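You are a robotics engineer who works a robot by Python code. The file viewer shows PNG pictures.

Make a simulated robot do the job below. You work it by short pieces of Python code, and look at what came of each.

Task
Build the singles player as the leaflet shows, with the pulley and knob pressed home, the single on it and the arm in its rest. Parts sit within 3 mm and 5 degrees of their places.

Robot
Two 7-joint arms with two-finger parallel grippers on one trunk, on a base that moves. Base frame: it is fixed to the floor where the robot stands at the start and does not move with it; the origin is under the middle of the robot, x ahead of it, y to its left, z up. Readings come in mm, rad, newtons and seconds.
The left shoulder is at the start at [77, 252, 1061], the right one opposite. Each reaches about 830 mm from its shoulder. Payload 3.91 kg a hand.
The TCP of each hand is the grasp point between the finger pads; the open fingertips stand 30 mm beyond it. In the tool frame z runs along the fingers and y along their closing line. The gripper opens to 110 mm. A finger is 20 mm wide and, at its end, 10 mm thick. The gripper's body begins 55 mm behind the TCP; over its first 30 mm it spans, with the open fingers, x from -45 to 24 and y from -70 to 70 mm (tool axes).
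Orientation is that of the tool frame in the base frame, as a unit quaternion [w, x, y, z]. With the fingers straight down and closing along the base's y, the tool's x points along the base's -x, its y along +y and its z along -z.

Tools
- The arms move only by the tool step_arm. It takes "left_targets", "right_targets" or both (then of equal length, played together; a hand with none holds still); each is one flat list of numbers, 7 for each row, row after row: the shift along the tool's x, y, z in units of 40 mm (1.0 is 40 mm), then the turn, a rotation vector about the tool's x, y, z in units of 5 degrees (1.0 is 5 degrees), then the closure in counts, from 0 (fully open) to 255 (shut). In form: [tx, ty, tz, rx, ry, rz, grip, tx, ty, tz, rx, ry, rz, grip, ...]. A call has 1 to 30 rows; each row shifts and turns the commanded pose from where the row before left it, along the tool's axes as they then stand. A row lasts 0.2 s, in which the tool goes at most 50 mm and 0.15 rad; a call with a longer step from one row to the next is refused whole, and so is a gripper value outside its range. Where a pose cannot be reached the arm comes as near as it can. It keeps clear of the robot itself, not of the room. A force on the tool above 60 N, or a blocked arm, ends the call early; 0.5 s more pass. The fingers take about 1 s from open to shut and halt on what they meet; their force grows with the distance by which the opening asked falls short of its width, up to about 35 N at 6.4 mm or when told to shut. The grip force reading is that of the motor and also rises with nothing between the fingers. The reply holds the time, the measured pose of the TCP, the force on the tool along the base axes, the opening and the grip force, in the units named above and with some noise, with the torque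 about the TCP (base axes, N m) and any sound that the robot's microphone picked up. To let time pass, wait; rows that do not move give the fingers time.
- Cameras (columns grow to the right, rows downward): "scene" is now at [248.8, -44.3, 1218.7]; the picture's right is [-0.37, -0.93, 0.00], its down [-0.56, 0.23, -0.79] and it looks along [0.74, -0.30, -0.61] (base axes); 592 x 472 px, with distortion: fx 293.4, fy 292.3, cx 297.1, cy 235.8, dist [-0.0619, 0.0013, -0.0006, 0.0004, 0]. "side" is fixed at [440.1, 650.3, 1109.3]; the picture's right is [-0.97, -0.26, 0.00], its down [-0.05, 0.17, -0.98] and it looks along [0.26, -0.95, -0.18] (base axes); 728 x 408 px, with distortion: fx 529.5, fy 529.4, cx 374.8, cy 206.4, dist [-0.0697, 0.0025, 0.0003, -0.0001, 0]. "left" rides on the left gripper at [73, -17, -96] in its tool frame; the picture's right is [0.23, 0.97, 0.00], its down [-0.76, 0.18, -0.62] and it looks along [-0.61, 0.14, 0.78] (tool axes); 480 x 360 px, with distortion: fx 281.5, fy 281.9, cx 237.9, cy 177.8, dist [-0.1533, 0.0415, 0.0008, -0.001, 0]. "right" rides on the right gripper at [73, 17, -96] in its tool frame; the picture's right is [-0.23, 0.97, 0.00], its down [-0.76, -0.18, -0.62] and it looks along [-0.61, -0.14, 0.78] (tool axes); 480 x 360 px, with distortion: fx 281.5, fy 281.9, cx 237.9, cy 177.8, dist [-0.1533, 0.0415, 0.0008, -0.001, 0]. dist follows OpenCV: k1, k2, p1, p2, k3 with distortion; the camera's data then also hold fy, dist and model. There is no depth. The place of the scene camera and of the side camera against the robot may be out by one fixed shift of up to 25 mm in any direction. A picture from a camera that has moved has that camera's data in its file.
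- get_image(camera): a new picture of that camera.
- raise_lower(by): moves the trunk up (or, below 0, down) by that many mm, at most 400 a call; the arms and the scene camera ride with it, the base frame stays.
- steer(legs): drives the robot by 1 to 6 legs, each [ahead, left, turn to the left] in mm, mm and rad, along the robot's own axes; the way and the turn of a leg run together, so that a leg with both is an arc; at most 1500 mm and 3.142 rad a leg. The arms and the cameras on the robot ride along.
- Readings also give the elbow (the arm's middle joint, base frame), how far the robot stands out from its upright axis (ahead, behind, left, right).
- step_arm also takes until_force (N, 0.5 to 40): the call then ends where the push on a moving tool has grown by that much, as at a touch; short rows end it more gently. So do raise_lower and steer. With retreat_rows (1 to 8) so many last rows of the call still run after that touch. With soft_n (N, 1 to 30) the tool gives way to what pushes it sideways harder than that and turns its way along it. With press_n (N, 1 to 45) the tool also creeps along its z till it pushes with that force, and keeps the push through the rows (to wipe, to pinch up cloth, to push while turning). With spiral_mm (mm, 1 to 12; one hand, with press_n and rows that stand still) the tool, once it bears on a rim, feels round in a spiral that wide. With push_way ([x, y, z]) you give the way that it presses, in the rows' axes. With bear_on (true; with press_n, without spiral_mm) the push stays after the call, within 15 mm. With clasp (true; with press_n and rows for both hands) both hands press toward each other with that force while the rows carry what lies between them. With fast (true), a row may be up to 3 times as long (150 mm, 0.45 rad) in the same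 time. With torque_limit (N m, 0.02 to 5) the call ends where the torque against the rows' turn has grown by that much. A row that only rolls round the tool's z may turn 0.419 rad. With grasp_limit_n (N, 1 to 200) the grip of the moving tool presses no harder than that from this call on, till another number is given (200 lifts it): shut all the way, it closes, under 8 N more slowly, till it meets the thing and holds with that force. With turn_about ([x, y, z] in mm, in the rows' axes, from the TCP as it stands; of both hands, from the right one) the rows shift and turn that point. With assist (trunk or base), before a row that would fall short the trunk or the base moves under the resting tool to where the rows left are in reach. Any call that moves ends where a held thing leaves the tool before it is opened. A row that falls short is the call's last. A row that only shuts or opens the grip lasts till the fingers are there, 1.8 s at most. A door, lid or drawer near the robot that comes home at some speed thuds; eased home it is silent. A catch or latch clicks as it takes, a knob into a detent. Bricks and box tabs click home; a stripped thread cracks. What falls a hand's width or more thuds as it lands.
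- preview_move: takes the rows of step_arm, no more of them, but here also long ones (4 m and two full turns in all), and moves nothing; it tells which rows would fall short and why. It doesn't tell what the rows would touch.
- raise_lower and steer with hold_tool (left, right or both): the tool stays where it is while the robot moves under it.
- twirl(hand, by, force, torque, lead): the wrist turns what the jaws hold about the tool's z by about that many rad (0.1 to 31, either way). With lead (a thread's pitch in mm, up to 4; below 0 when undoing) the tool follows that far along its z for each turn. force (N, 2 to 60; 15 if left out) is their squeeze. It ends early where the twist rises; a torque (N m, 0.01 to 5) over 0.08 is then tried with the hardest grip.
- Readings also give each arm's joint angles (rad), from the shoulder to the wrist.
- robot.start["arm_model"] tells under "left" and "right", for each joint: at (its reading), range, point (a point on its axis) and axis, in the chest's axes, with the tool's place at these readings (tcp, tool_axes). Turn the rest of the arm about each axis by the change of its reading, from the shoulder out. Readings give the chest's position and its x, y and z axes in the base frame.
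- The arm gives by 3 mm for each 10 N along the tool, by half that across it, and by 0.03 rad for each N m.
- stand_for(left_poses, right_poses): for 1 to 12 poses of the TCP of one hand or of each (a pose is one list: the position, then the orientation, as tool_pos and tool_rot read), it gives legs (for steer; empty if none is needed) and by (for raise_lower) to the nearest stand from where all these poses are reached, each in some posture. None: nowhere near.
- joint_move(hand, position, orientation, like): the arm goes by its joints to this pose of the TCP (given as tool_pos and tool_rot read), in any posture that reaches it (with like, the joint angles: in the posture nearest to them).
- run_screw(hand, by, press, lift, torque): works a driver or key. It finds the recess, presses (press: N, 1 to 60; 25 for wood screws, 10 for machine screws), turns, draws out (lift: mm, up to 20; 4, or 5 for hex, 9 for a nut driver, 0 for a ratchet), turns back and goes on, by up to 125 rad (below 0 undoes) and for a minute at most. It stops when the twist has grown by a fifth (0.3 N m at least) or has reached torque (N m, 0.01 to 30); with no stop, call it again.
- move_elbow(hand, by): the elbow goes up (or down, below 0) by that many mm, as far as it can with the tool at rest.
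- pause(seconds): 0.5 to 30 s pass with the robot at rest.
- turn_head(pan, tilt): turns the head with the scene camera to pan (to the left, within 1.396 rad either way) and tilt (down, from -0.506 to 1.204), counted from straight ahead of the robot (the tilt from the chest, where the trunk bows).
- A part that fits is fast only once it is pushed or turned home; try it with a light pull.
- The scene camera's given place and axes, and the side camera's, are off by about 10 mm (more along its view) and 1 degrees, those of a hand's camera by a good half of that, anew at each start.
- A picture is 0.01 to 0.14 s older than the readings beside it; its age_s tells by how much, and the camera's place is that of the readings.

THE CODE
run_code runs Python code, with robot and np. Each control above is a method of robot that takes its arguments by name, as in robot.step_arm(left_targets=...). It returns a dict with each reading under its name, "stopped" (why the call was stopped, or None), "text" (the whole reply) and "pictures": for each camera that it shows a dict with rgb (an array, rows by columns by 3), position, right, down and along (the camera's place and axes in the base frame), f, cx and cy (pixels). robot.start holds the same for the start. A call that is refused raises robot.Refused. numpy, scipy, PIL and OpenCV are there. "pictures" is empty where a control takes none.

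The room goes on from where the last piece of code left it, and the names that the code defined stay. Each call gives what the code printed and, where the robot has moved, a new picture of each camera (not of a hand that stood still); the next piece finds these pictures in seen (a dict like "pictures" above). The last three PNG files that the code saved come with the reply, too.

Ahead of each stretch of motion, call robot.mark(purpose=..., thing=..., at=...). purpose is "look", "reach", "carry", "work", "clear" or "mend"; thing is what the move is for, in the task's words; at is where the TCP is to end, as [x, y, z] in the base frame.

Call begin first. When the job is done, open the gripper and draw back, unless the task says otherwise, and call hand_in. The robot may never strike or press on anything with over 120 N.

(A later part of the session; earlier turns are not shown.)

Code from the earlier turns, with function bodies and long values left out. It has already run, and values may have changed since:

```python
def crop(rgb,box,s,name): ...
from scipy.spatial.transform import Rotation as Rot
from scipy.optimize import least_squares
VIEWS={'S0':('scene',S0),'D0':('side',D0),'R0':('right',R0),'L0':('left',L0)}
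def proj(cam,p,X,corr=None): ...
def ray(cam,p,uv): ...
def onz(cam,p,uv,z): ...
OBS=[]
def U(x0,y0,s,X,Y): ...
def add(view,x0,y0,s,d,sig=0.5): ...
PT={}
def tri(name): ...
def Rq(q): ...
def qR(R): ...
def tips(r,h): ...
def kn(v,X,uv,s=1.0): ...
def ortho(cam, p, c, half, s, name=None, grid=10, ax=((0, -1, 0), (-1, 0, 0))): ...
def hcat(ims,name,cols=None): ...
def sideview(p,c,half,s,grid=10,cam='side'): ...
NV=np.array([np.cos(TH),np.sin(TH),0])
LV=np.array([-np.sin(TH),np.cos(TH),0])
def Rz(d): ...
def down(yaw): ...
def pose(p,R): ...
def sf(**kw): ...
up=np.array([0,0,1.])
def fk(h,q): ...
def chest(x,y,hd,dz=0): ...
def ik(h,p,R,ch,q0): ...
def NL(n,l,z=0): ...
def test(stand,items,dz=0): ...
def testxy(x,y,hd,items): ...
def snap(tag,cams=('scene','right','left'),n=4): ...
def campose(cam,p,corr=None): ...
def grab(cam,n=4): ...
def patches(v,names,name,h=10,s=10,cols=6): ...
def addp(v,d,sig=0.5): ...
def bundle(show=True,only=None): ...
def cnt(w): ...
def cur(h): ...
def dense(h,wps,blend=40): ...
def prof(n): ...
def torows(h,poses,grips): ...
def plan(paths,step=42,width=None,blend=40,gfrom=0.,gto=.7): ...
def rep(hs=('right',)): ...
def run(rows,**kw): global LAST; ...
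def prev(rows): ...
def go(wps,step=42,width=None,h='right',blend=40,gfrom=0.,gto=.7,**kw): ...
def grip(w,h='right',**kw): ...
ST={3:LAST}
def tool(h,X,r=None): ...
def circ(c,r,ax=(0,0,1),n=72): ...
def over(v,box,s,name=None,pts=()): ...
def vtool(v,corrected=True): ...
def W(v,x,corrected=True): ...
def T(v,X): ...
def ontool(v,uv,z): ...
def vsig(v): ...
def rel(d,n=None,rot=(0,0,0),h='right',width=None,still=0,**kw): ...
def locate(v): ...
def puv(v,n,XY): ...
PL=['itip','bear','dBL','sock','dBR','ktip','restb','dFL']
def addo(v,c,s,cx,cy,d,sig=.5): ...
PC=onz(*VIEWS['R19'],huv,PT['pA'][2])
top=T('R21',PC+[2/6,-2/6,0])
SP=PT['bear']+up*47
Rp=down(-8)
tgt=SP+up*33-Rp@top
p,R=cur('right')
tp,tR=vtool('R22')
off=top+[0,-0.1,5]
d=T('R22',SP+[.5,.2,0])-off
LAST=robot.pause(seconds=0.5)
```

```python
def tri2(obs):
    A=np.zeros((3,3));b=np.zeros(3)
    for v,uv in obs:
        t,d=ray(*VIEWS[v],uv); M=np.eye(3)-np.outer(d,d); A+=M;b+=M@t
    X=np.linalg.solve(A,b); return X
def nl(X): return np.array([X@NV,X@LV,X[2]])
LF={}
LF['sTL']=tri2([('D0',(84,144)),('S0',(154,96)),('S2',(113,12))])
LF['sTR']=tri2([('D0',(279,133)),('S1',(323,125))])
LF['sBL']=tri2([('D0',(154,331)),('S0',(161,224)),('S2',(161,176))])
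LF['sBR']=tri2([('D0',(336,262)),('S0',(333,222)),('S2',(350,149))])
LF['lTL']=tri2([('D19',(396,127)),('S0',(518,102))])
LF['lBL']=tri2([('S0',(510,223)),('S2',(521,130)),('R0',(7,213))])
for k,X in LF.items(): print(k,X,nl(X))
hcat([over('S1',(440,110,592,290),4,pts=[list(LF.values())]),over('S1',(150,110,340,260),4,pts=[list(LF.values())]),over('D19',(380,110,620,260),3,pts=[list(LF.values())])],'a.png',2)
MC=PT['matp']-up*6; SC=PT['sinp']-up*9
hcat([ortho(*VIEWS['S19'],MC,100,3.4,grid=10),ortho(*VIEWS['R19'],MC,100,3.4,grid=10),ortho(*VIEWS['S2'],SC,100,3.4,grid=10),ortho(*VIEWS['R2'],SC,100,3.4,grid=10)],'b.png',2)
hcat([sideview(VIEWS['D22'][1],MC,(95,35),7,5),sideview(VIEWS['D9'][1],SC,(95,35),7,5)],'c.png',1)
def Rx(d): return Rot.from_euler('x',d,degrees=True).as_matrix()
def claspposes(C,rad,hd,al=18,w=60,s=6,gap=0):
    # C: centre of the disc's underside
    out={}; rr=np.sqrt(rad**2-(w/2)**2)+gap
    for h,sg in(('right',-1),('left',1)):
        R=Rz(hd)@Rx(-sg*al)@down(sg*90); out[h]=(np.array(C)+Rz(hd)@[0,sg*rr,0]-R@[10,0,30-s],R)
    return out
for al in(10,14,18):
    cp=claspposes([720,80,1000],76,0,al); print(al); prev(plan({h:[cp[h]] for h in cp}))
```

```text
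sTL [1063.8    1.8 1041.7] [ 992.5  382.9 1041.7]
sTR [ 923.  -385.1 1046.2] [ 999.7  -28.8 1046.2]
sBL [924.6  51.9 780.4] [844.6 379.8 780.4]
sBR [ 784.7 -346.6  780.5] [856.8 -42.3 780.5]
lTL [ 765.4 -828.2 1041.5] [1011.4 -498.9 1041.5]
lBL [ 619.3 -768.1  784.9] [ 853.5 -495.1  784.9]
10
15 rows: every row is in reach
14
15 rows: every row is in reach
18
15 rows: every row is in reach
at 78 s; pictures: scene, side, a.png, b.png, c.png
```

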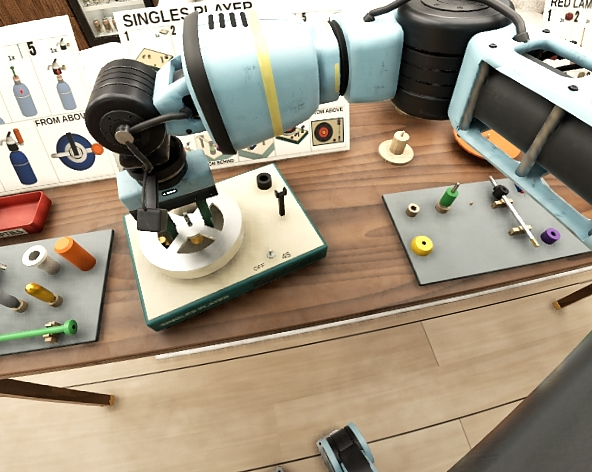

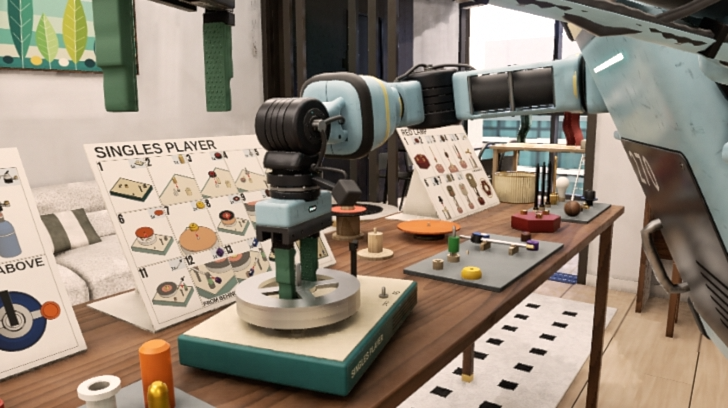

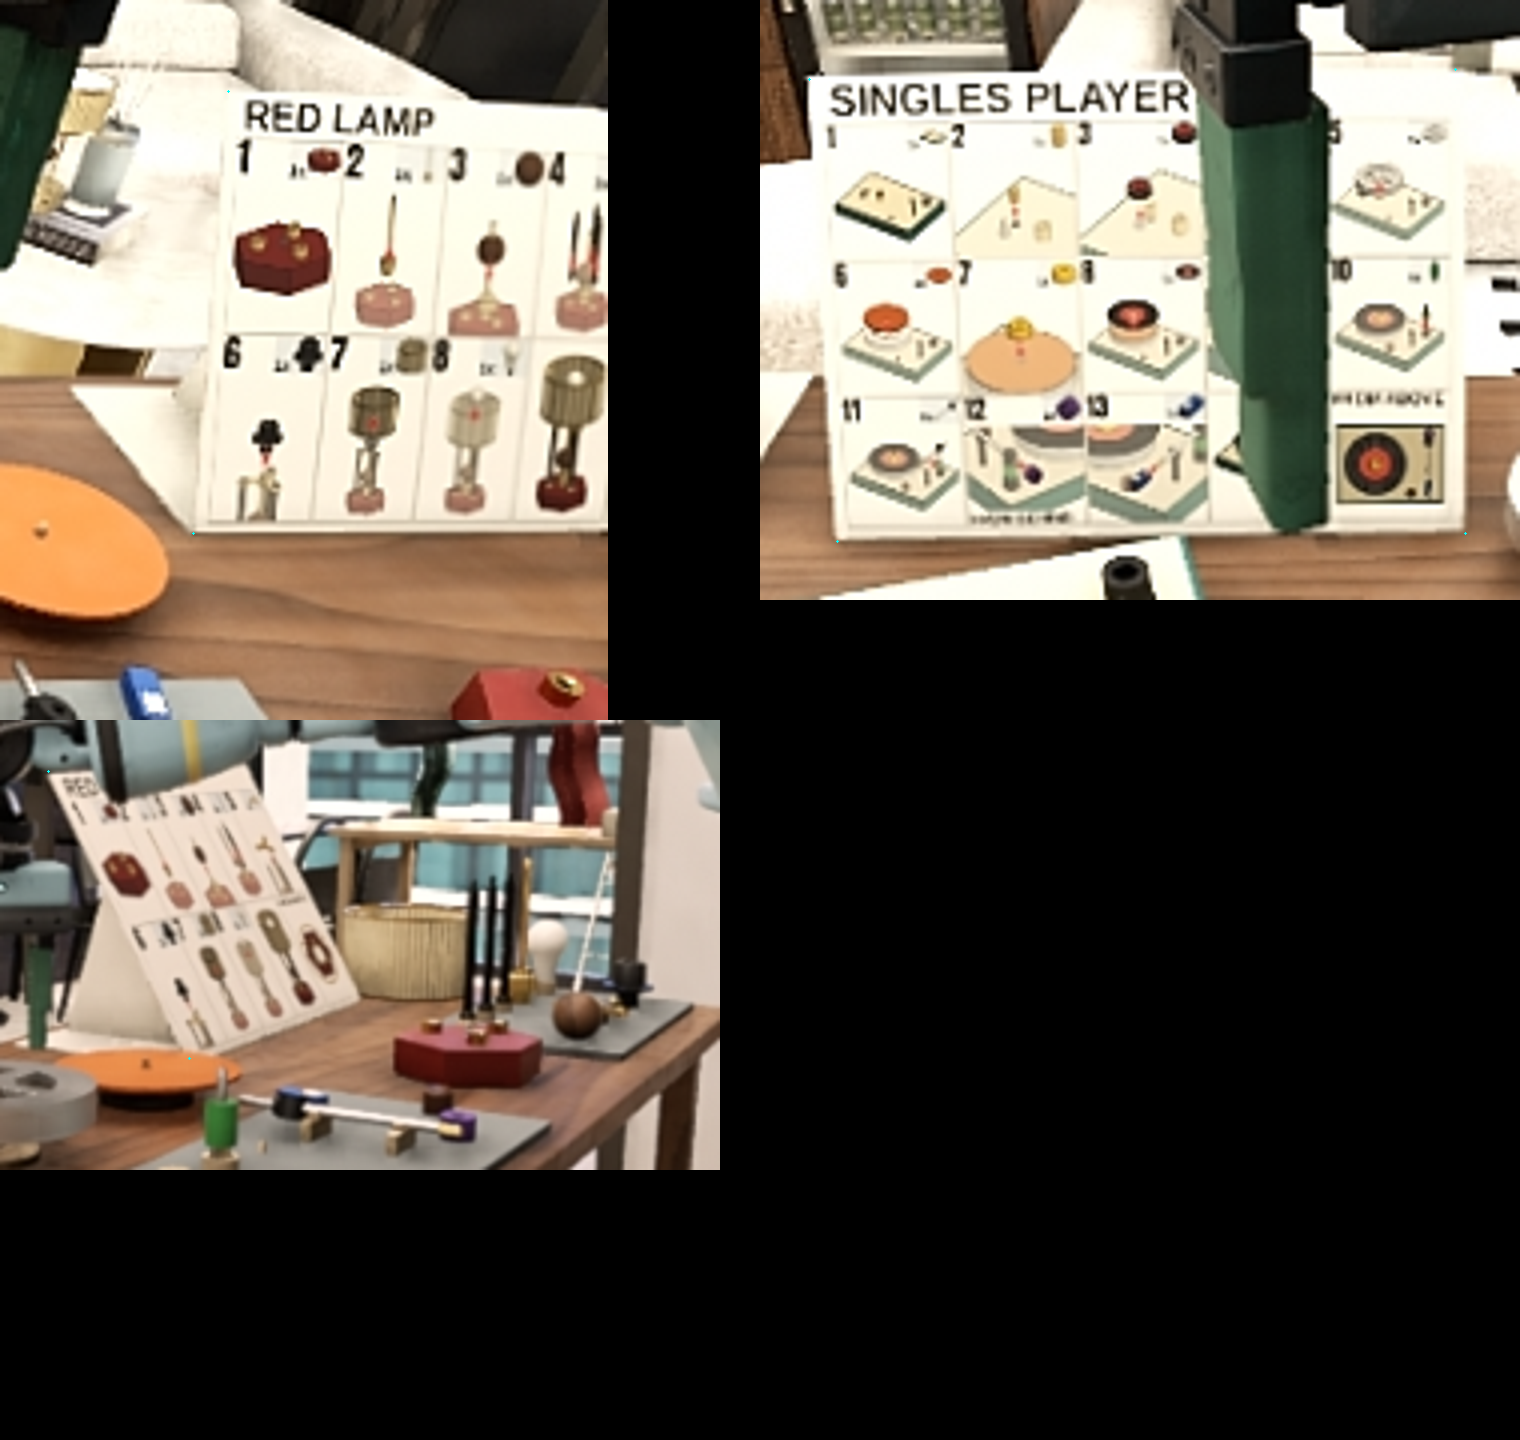

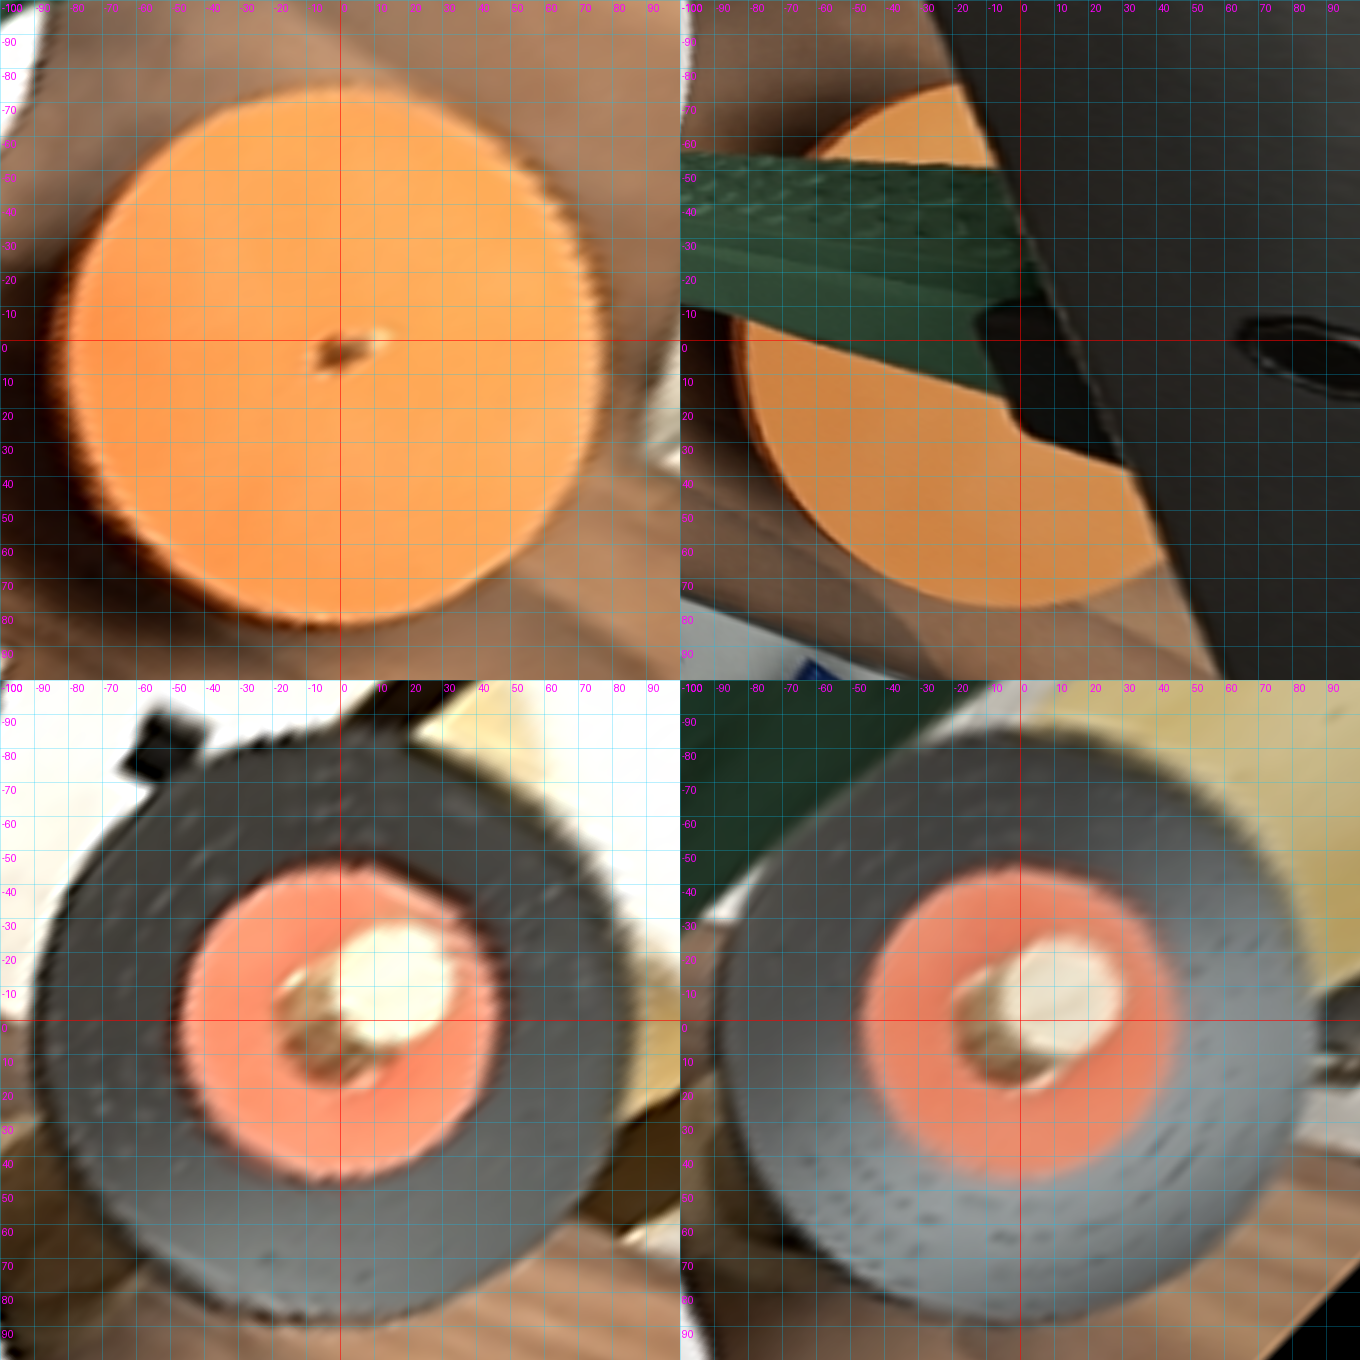

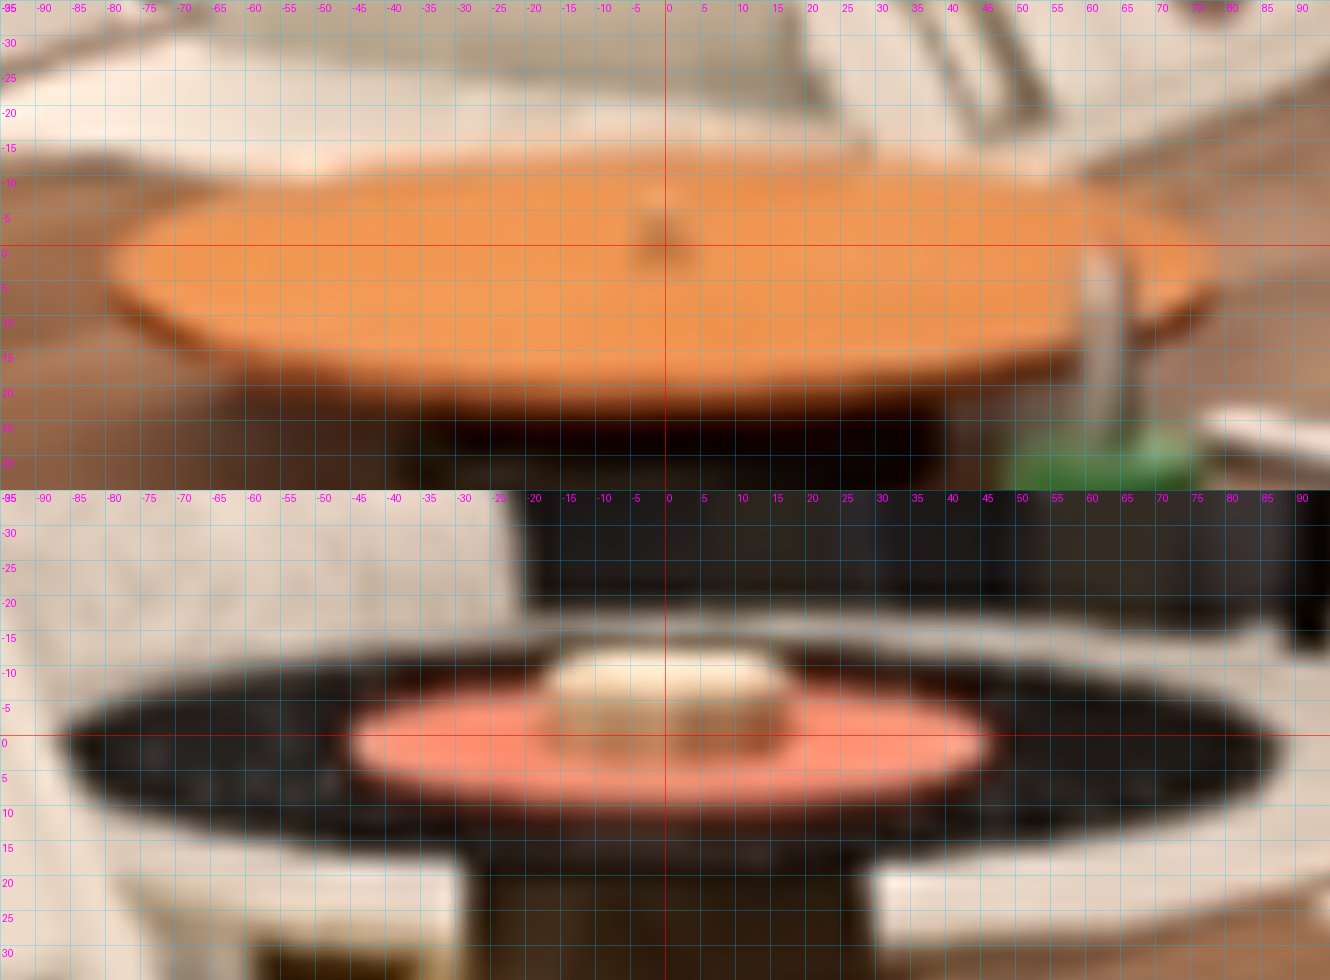

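```python
g=[W('R24',[x,y,z]) for x in(80,90,100,110) for y in(-5,) for z in np.arange(-150,-70,5)]
g2=[W('R24',[x,y,z]) for x in(-45,24) for y in(-70,70) for z in np.arange(-85,-54,5)]
over('D24',(240,130,390,260),8,'a.png',[g,g2])
for uv in[(612,120),(628,160),(643,228),(660,285),(690,330),(720,375)]:
    t,d=ray(*VIEWS['D24'],uv); print(uv,[(t+d*(y-t[1])/d[1]-[187,85,0]).round().tolist() for y in(0,85)])
for uv in[(470,472),(530,395),(590,335)]:
    print(uv,[(onz(*VIEWS['S2'],uv,z)-[187,85,0]).round().tolist() for z in(780,1100)])
print(proj(*VIEWS['S2'],[[187+x,85,781] for x in(0,50,100,150)]))
```

```text
(612, 120) [[146.0, -85.0, 1078.0], [160.0, 0.0, 1079.0]]
(628, 160) [[125.0, -85.0, 1032.0], [142.0, 0.0, 1040.0]]
(643, 228) [[103.0, -85.0, 954.0], [123.0, 0.0, 971.0]]
(660, 285) [[78.0, -85.0, 886.0], [101.0, 0.0, 913.0]]
(690, 330) [[39.0, -85.0, 833.0], [67.0, 0.0, 866.0]]
(720, 375) [[-2.0, -85.0, 779.0], [32.0, 0.0, 819.0]]
(470, 472) [[34.0, -209.0, 780.0], [159.0, -100.0, 1100.0]]
(530, 395) [[48.0, -354.0, 780.0], [164.0, -144.0, 1100.0]]
(590, 335) [[45.0, -519.0, 780.0], [163.0, -194.0, 1100.0]]
[[353.8 617.1]
 [329.1 573.1]
 [305.9 529.2]
 [284.6 487.1]]
at 78 s; pictures: a.png
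```

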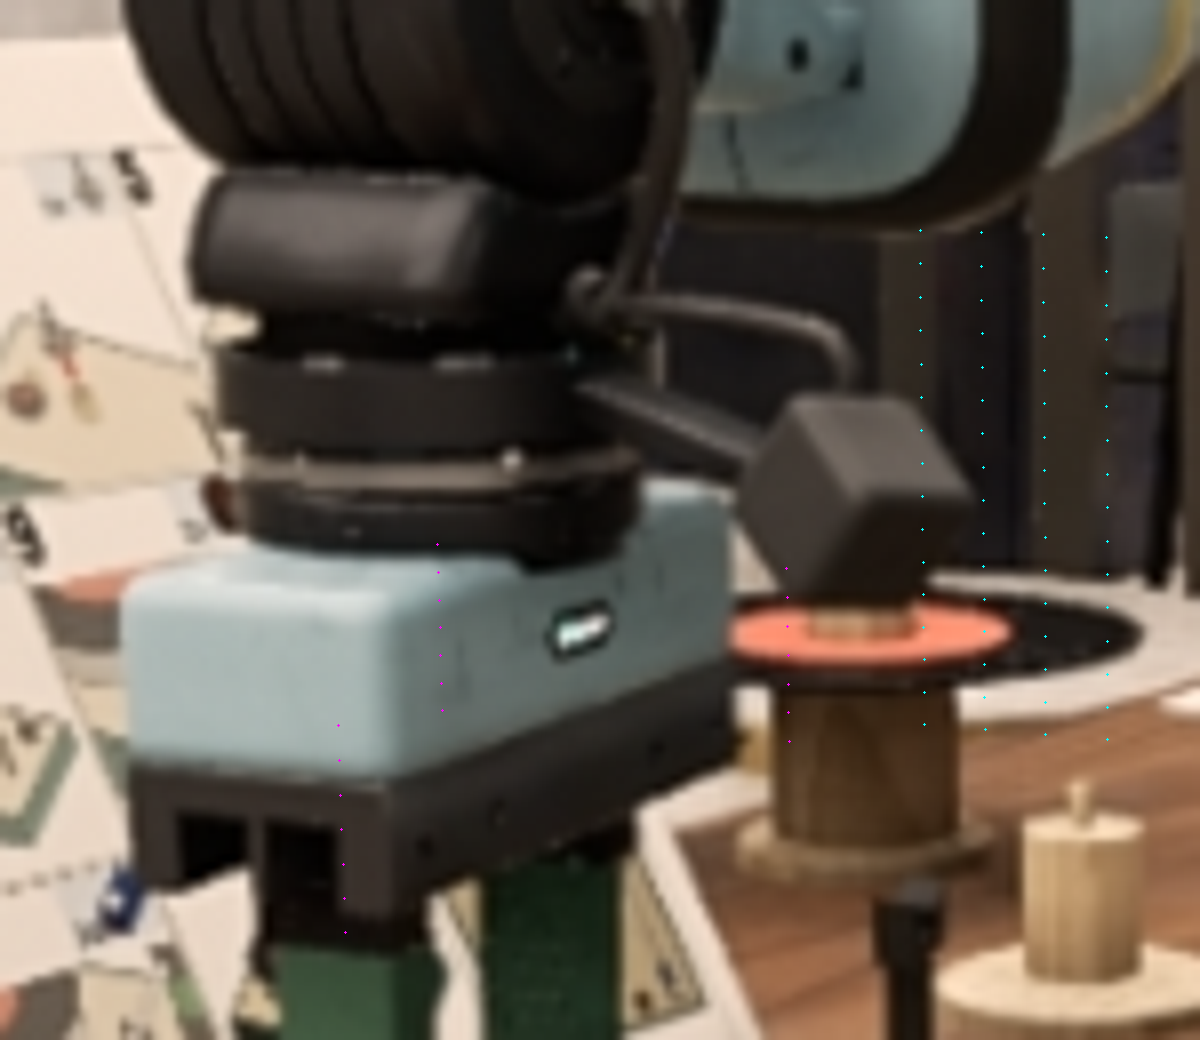

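```python
AL=13; WO=56
p,R=cur('right')
robot.mark(purpose='clear',thing='platter',at=(p+up*70).tolist())
grip(52)
robot.mark(purpose='reach',thing='mat',at=[604,-710,826])
b=LAST['robot x, y, heading']; hd=np.degrees(b[2])
cp=claspposes(np.array([b[0],b[1],950])+Rz(hd)@[520,0,0],78,hd,AL,WO,gap=14)
rows=plan({'right':[(p+up*90,R),cp['right']],'left':[cp['left']]},width={'right':WO,'left':WO},blend=30,gfrom=.3,gto=.9)
prev(rows); run(rows)
snap(25,('side',))
over('D25',(210,235,400,355),7,'c.png',[circ(PT['flg']+up*5,80),[SP]])
def leg(x,y,hd):
    b=LAST['robot x, y, heading']; th=np.radians(hd)-b[2]; d=(Rz(-np.degrees(b[2]))@[x-b[0],y-b[1],0])[:2]
    V=np.eye(2) if abs(th)<1e-4 else np.array([[np.sin(th),-(1-np.cos(th))],[1-np.cos(th),np.sin(th)]])/th
    return [float(a) for a in np.linalg.solve(V,d)]+[float(th)]
MC=np.array([639,-636,801.]); sb=MC-Rz(-26)@[535,0,0]; print(sb,leg(sb[0],sb[1],-26))
```

```text
right [704.1  39.3 881.4] rpy [-0.2 -0.  -7.9] F [0.7, -0.6, 0.8] T [-0.01, 0.04, -0.01] w 52.3 g 0.1 q [1.95, 0.29, -1.66, 1.53, -1.64, 1.46, -1.77]
t 78.6 stopped None ['left_mean force: [-0.1, -0.05, 0.0]', 'right_mean force: [-0.12, -0.18, -0.61]']
16 rows: every row is in reach
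right [706.7 -23.7 969.8] rpy [ -0.1  13.  -90.7] F [-0.4, 0.3, -0.2] T [-0.01, -0.02, 0.01] w 55.0 g 0.0 q [2.04, 0.58, -1.53, 1.7, -1.46, 1.41, -0.45]
left [706.5 180.7 973.8] rpy [-0.2 12.8 89.7] F [0.8, -0.4, -0.1] T [0.02, 0.01, -0.03] w 56.1 g 0.0 q [2.05, 0.58, -1.53, 1.71, -1.46, 1.41, -0.44]
t 82.2 stopped None []
[ 158.1 -401.5  801. ] [83.82982692412196, -483.9770803636689, -0.4447856055185257]
at 82 s; pictures: scene, right, left, side, c.png
```

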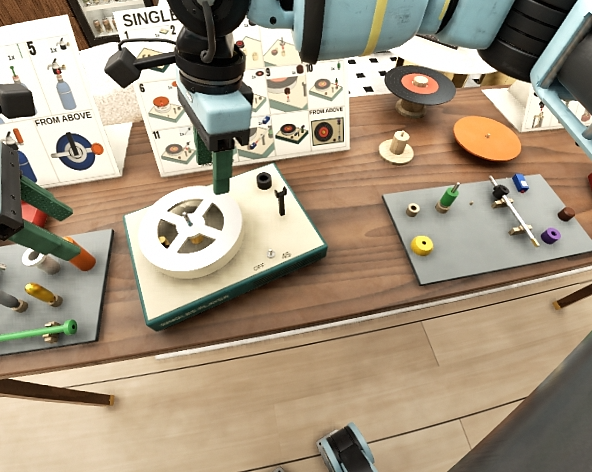

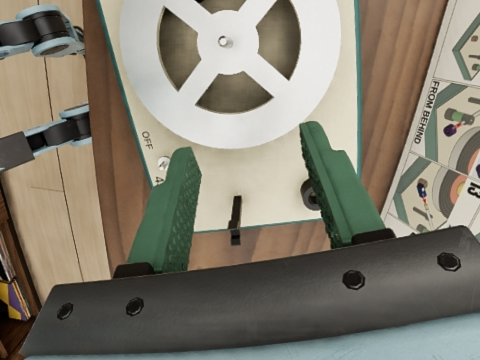

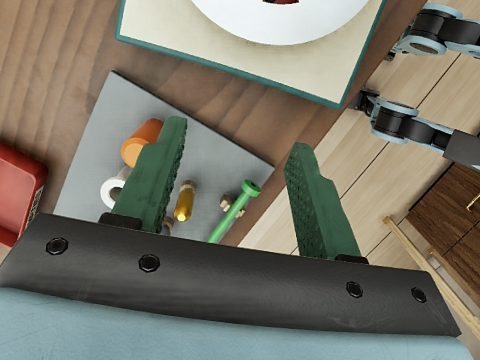

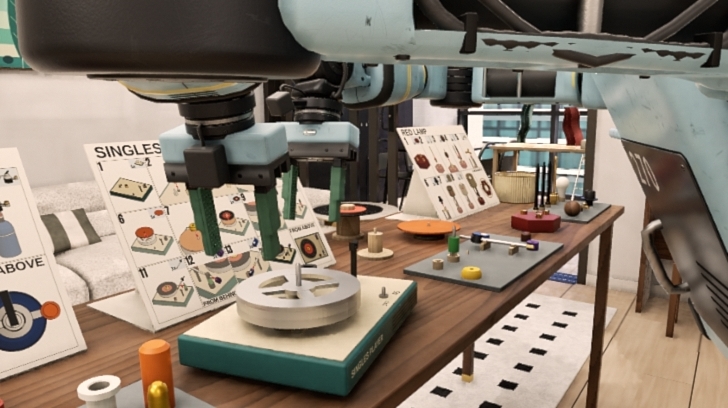

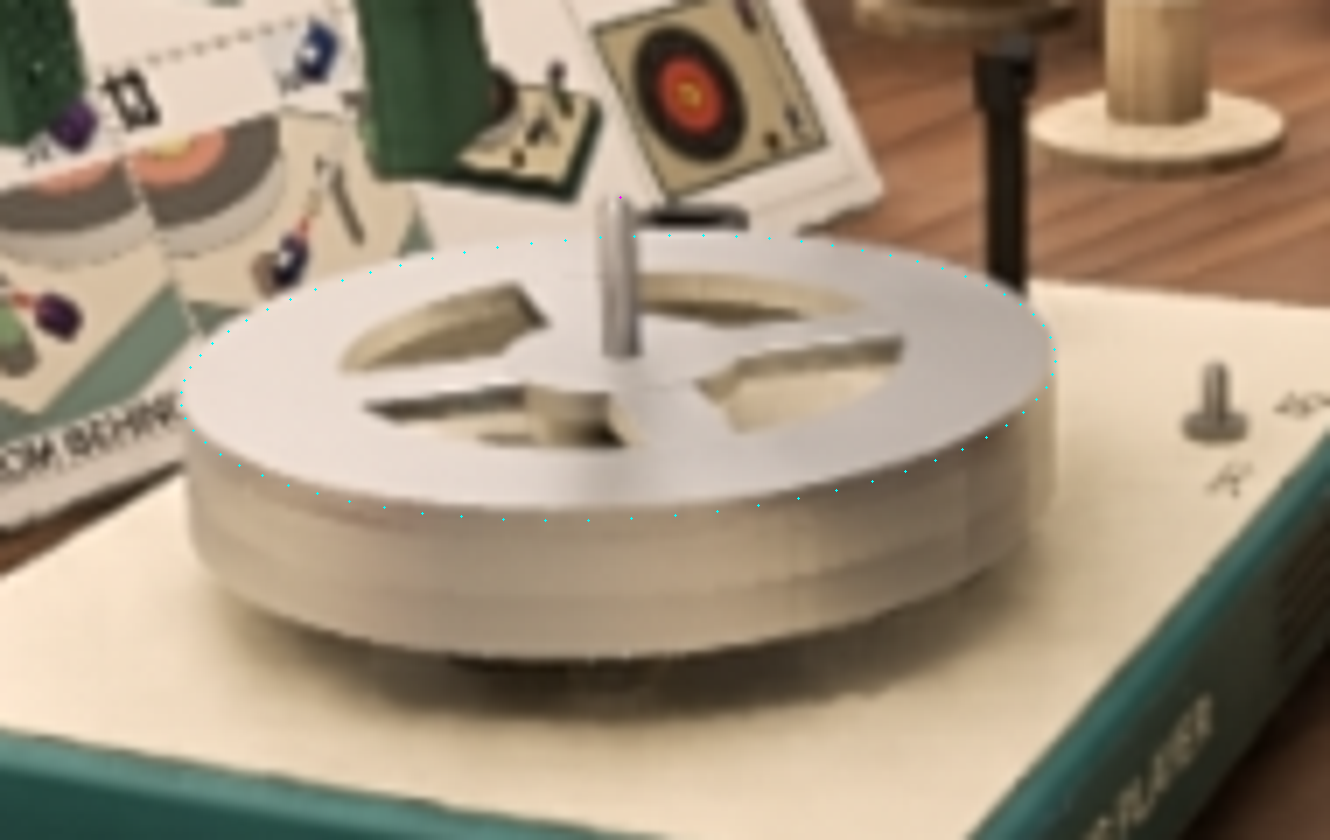

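```python
snap(25,('right','left','scene')); ST[25]=LAST
LAST=robot.steer(legs=[leg(sb[0],sb[1],-26)]); rep(('right','left')); print(LAST['robot x, y, heading'])
LAST=robot.turn_head(pan=0,tilt=1.0); rep(('right','left'))
snap(26,('right','left','scene','side')); ST[26]=LAST
patches('S26',['yel','pitip','peg','tBL','tFL','tBR','hub','arear','afront','matp','sinp','pur','knob','dFR','dBR','sock'],'a.png',h=12,s=9,cols=6)
patches('R26',['matp','tBR','arear','hub','sinp','knob'],'b.png',h=20,s=7,cols=4)
patches('L25',['dFL','dBL'],'c.png',h=20,s=7,cols=4)
```

```text
right [ 584.2 -722.9  969.9] rpy [  -0.    12.9 -115.6] F [0.4, -0.3, 0.6] T [-0.02, 0.01, -0.02] w 55.0 g 0.1 q [2.04, 0.58, -1.53, 1.7, -1.46, 1.41, -0.45]
left [ 671.9 -537.3  972.5] rpy [-0.1 12.9 64.7] F [-0.3, 0.3, -0.7] T [0.0, 0.0, 0.0] w 56.1 g 0.0 q [2.05, 0.58, -1.53, 1.71, -1.46, 1.41, -0.44]
t 87.3 stopped None []
[158.1, -405.9, -0.446]
right [ 584.3 -722.8  970. ] rpy [  -0.    12.9 -115.6] F [0.0, -0.7, -0.4] T [0.01, 0.02, -0.01] w 55.0 g 0.1 q [2.04, 0.58, -1.53, 1.7, -1.46, 1.41, -0.45]
left [ 672.  -537.2  972.5] rpy [-0.1 12.9 64.7] F [-0.6, 0.4, -0.9] T [0.0, 0.03, -0.03] w 56.1 g 0.1 q [2.05, 0.58, -1.53, 1.71, -1.46, 1.41, -0.44]
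t 88.7 stopped None []
at 89 s; pictures: scene, right, left, side, a.png, b.png, c.png
```

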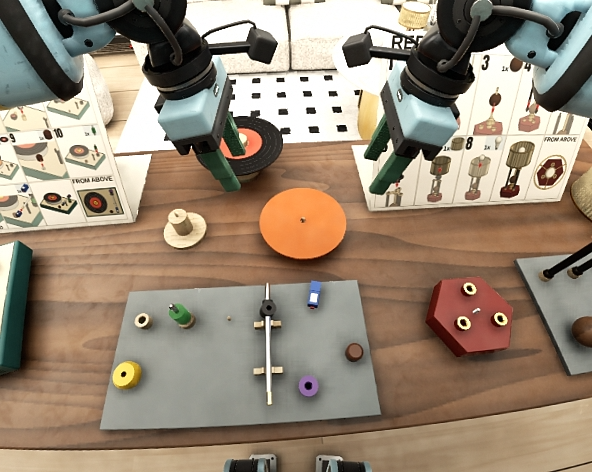

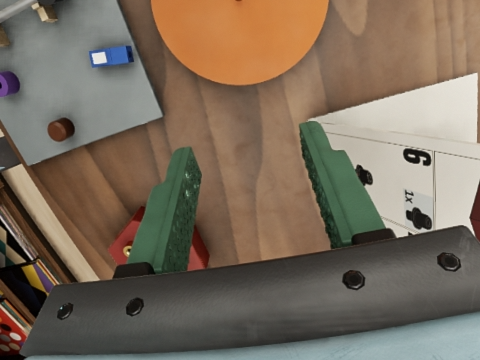

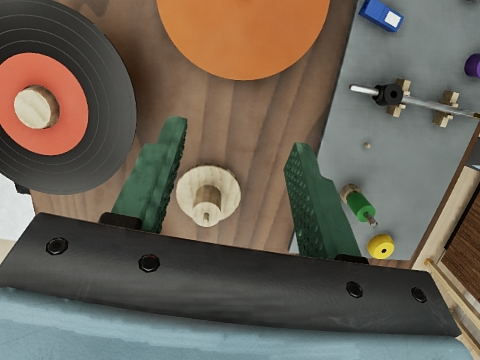

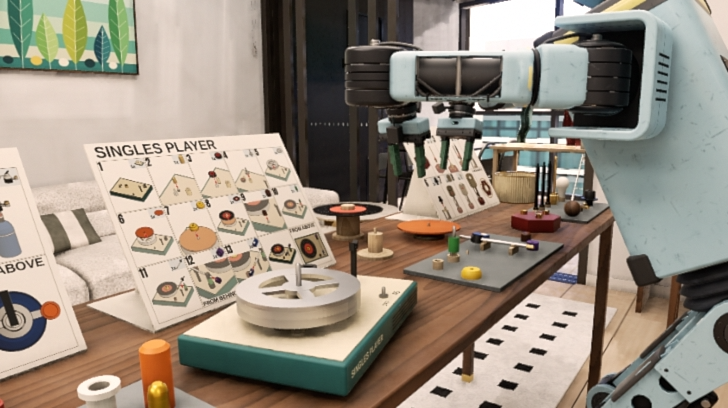

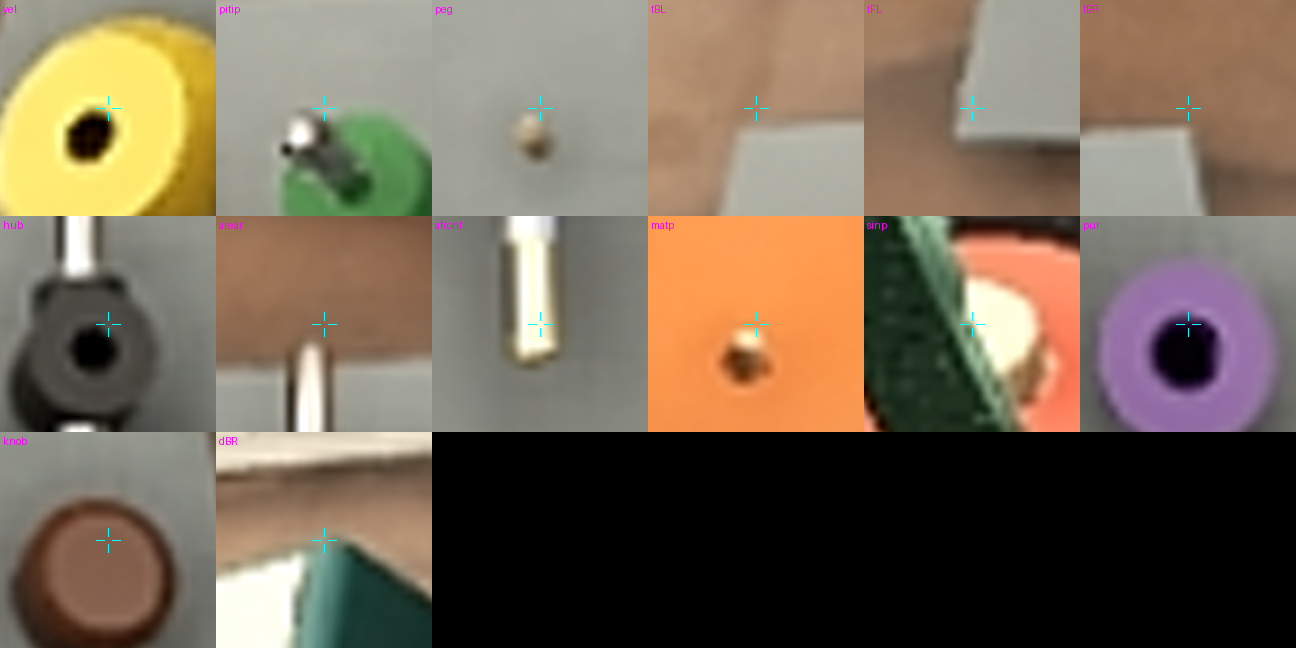

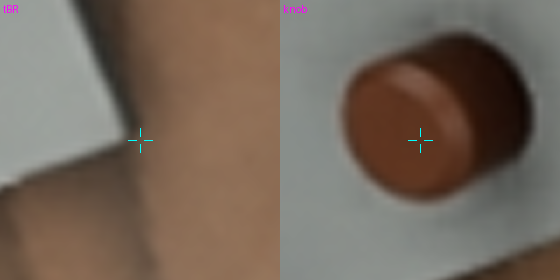

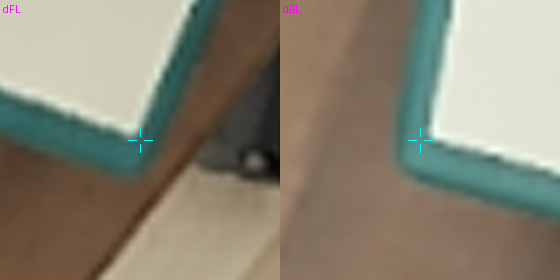

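```python
addp('S26',dict(yel=(90,136),pitip=(301,132),peg=(531,129),tBL=(740,128),tFL=(957,136),tBR=(1189,128),hub=(94,350),arear=(311,343),afront=(536,360),matp=(746,338),pur=(1186,353),knob=(105,571),dBR=(307,551)))
addp('R26',dict(tBR=(128,140),knob=(396,137))); addp('L25',dict(dFL=(137,136),dBL=(428,138)))
patches('L26',['yel','pitip','peg','tBL','hub','arear','afront','sinp','pur','plat'],'a.png',h=22,s=7,cols=4)
hcat([over('R26',(80,30,145,85),10),over('L26',(350,0,415,55),10),over('S26',(295,275,335,315),14),over('R3',(420,95,480,150),10),over('R13',(0,195,60,250),10)],'b.png',3)
```

```text
at 89 s; pictures: a.png, b.png
```

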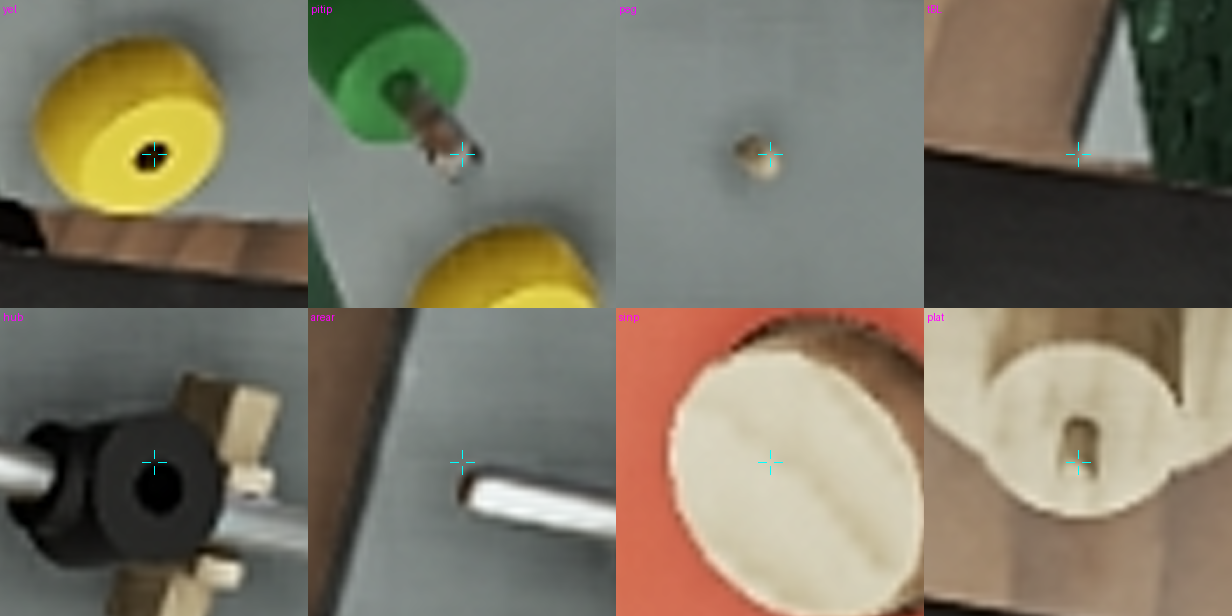

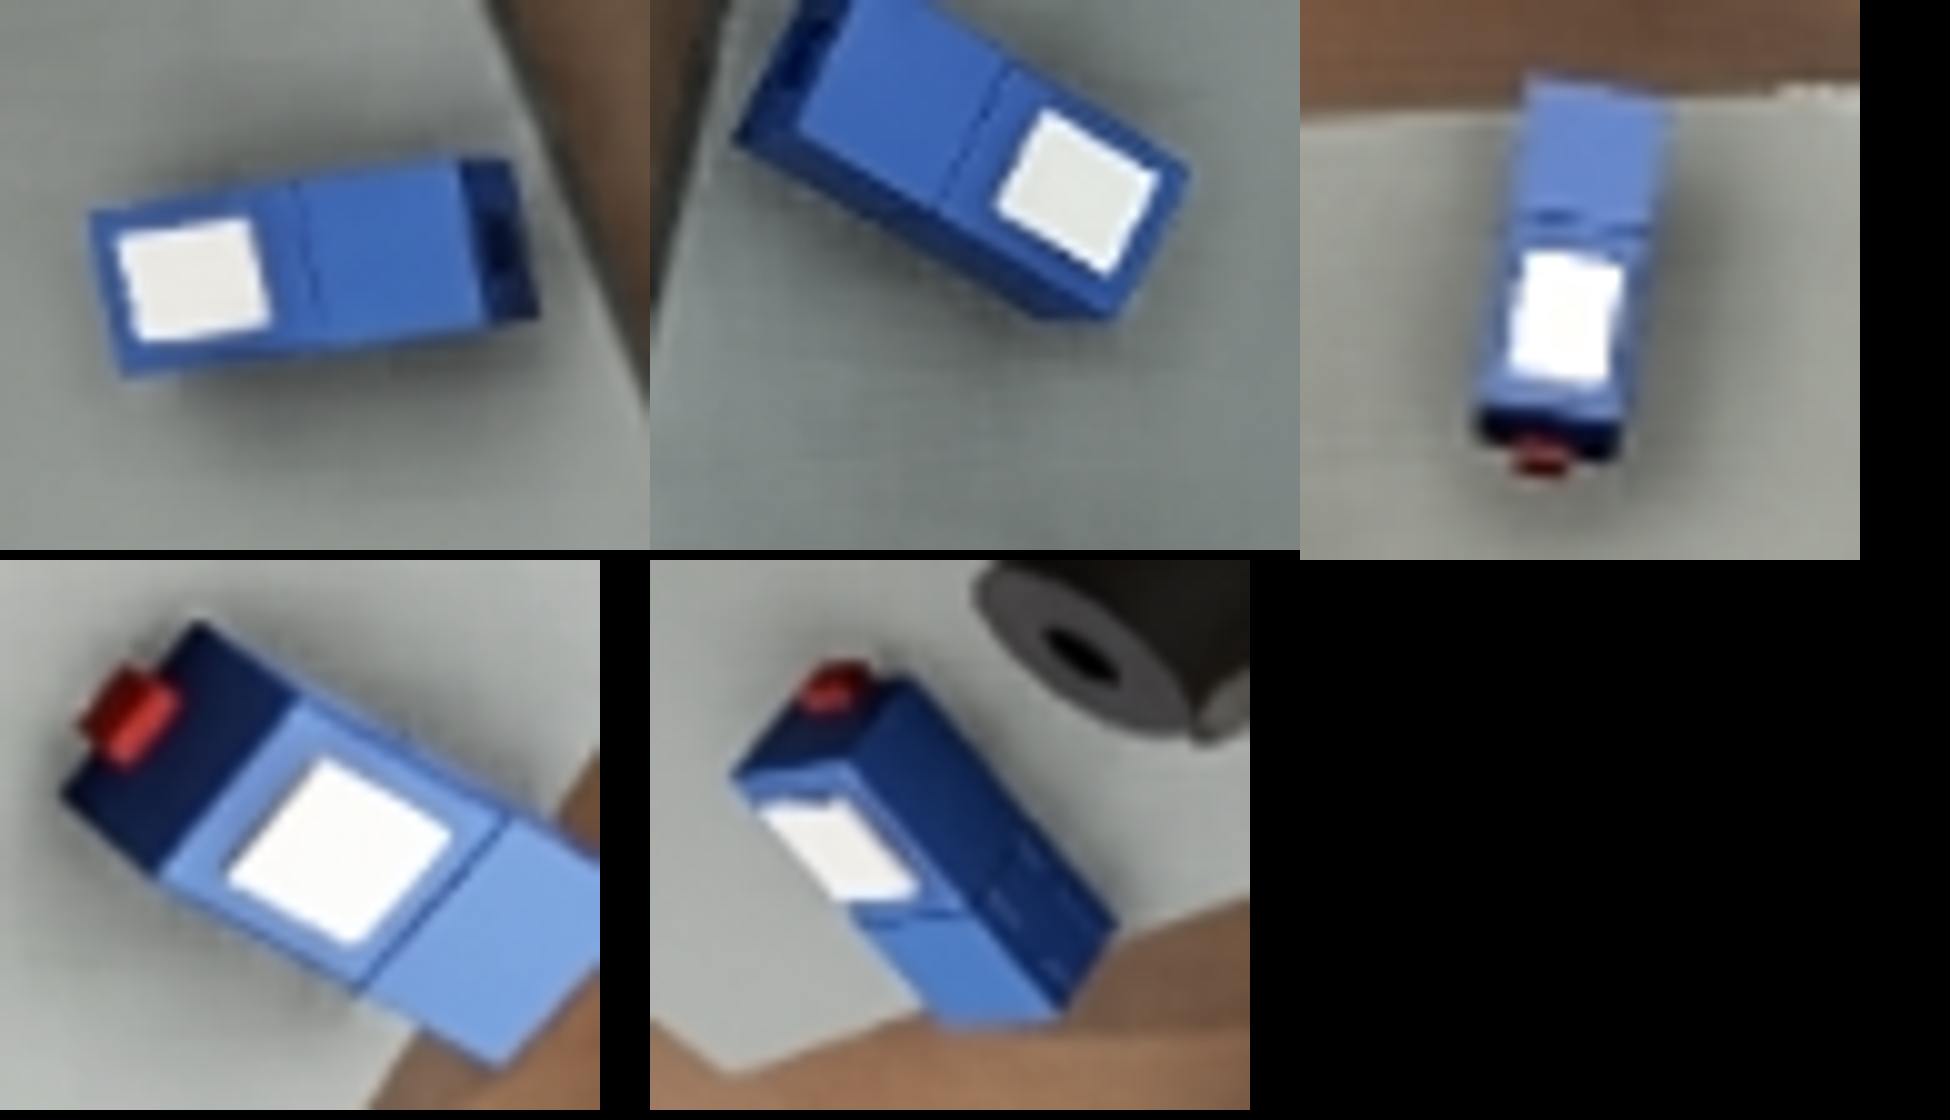

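```python
addp('L26',dict(yel=(152,157),pitip=(456,162),peg=(765,166),hub=(158,490),arear=(463,490),sinp=(799,484)))
def sh(d,ox,oy): return {k:(a-ox,b-oy) for k,(a,b) in d.items()}
add('R26',80,30,10,dict(cFL=(86,213),cFR=(120,381),cBL=(457,160),cBR=(484,326)))
add('L26',350,0,10,sh(dict(cFL=(1115,322),cFR=(1193,168),cBL=(798,130)),650,0))
add('S26',295,275,14,sh(dict(cBL=(1527,74),cBR=(1675,97),cFL=(1478,403),cFR=(1632,422)),1300,0))
add('R3',420,95,10,sh(dict(cFL=(303,695),cFR=(158,876),cBR=(497,1072)),0,560))
add('R13',0,195,10,sh(dict(cFL=(846,760),cFR=(730,775),cBL=(1062,1016),cBR=(945,1032)),650,560))
import time; t0=time.time()
bundle(only=('cFL','cFR','cBL','cBR','matp','sinp','knob','hub','arear','afront','tBR')); print(time.time()-t0)
from scipy.ndimage import map_coordinates, gaussian_filter1d
def edgefit(v,C,r,score,rng=8,fixr=None,angs=None,thr=12,verbose=True):
    cam,p=VIEWS[v]; im=score(p['rgb'].astype(float)); H,W_=im.shape; pts=[]; rr=np.arange(r-rng,r+rng,.1)
    for a in (angs if angs is not None else np.arange(0,360,3)):
        e=np.array([np.cos(np.radians(a)),np.sin(np.radians(a)),0]); uv=proj(cam,p,C+rr[:,None]*e)
        if uv.min()<1 or uv[:,0].max()>W_-2 or uv[:,1].max()>H-2: continue
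        s=map_coordinates(im,[uv[:,1],uv[:,0]],order=1); g=-gaussian_filter1d(s,6,order=1,mode='nearest'); k=g.argmax()
        if g[k]*10>thr and 5<k<len(rr)-5: pts.append(C+rr[k]*e)
    pts=np.array(pts)
    f=lambda x:np.linalg.norm(pts[:,:2]-x[:2],axis=1)-(fixr or x[2])
    s=least_squares(f,[C[0],C[1],r],loss='cauchy',f_scale=.4)
    if verbose: print(v,'n',len(pts),'centre',s.x[:2],'z',round(C[2],1),'r %.2f'%(fixr or s.x[2]),'mad %.2f'%np.median(np.abs(s.fun)))
    return np.array([s.x[0],s.x[1],C[2]]),pts
org=lambda a:a[...,0]-a[...,2]
for z in(802,805,808):
    for v in('R26','L26','S26'): edgefit(v,np.array([639,-637,z*1.]),78,org)
hcat([ortho(*VIEWS[v],[639,-637,805],100,3,grid=10) for v in('R26','L26','S26')],'a.png')
```

```text
S0 rms 0.26 [-3.   2.  -0.9] [] | D0 rms 0.32 [ 0. -0. -0.] [('tBL', [-0.4, -1.1])] | R0 rms 0.30 [-0.1 -0.   0.1] [] | L0 rms 0.48 [-0.2  0.2  0.7] [('itip', [0.2, 1.4])] | S2 rms 0.23 [ 2.7 -0.2 -0.9] [] | R2 rms 0.27 [ 0.8  0.7 -0.1] [] | R3 rms 0.22 [0.2 0.5 0.2] [] | R4 rms 0.10 [ 1.3 -0.5 -1.7] [] | R6 rms 0.23 [-0.8 -1.8  1. ] [] | R7 rms 0.19 [-0.7  0.   1.5] [] | R9 rms 0.25 [-0.3  0.2  1. ] [] | R10 rms 0.17 [-0.1  0.8  0.2] [] | R11 rms 0.11 [-0.9 -0.6  0.3] [] | R13 rms 0.16 [ 1.7 -0.3  0.4] [] | R14 rms 0.17 [-0.2  0.7  0.2] [] | R16 rms 0.14 [-1.  -0.4  0. ] [] | R19 rms 0.20 [-0.5  1.2 -1.2] [] | R20 rms 0.12 [ 0.4 -0.4  0.2] [] | R22 rms 0.05 [-0.5  0.2  0.3] [] | S26 rms 0.22 [ 2.5 -1.7 -1.8] [] | R26 rms 0.24 [ 0.5 -0.1 -0.5] [] | L25 rms 0.09 [-0. -0.  1.] [] | L26 rms 0.27 [-0.3 -1.6  1. ] [] | 
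scene [-9.4 -1.4 28.9] [-0.75, 0.05, -0.87] sd [3.6 3.6 3.6]
side [-2.7 22.3  6.1] [0.01, 0.55, 0.2] sd [1.2 1.3 1.9]
right [-4.4 -4.2 -0.5] [0.45, -0.13, 0.25] sd [0.3 0.4 0.4]
left [ 0.4 -2.4 -4.3] [-0.02, -0.23, -0.33] sd [0.7 0.6 0.5]
knob [ 403.  -605.1  806.1] [0.7 0.9 0.9]
matp [ 638.3 -634.3  813. ] [1.1 1.4 1.3]
sinp [ 834.5 -585.9  857.2] [1.2 1.2 1.2]
hub [ 509.1 -517.7  816.4] [0.6 0.8 0.8]
afront [ 390.5 -469.8  807.5] [0.6 0.8 0.9]
arear [ 550.9 -531.4  807.4] [0.6 0.8 0.8]
tBR [ 502.7 -671.1  786.1] [0.8 1.  0.8]
cFL [ 495.6 -575.6  800.6] [0.7 0.8 0.8]
cFR [ 486.8 -588.6  800.7] [0.7 0.8 0.8]
cBL [ 528.1 -597.9  800.9] [0.7 0.8 0.9]
cBR [ 519.  -611.1  801.2] [0.7 0.9 0.9]
3.3555026054382324
R26 n 59 centre [ 637.4 -633.6] z 802.0 r 78.89 mad 0.04
L26 n 55 centre [ 637.7 -635. ] z 802.0 r 79.27 mad 0.04
S26 n 120 centre [ 639.5 -635. ] z 802.0 r 78.75 mad 0.19
R26 n 59 centre [ 637.3 -634. ] z 805.0 r 78.05 mad 0.05
L26 n 55 centre [ 637.9 -634.6] z 805.0 r 78.42 mad 0.05
S26 n 120 centre [ 637.7 -634. ] z 805.0 r 78.22 mad 0.20
R26 n 59 centre [ 637.1 -634.5] z 808.0 r 77.17 mad 0.03
L26 n 55 centre [ 638.2 -634.2] z 808.0 r 77.59 mad 0.05
S26 n 120 centre [ 635.8 -633.1] z 808.0 r 77.68 mad 0.21
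at 89 s; pictures: a.png
```

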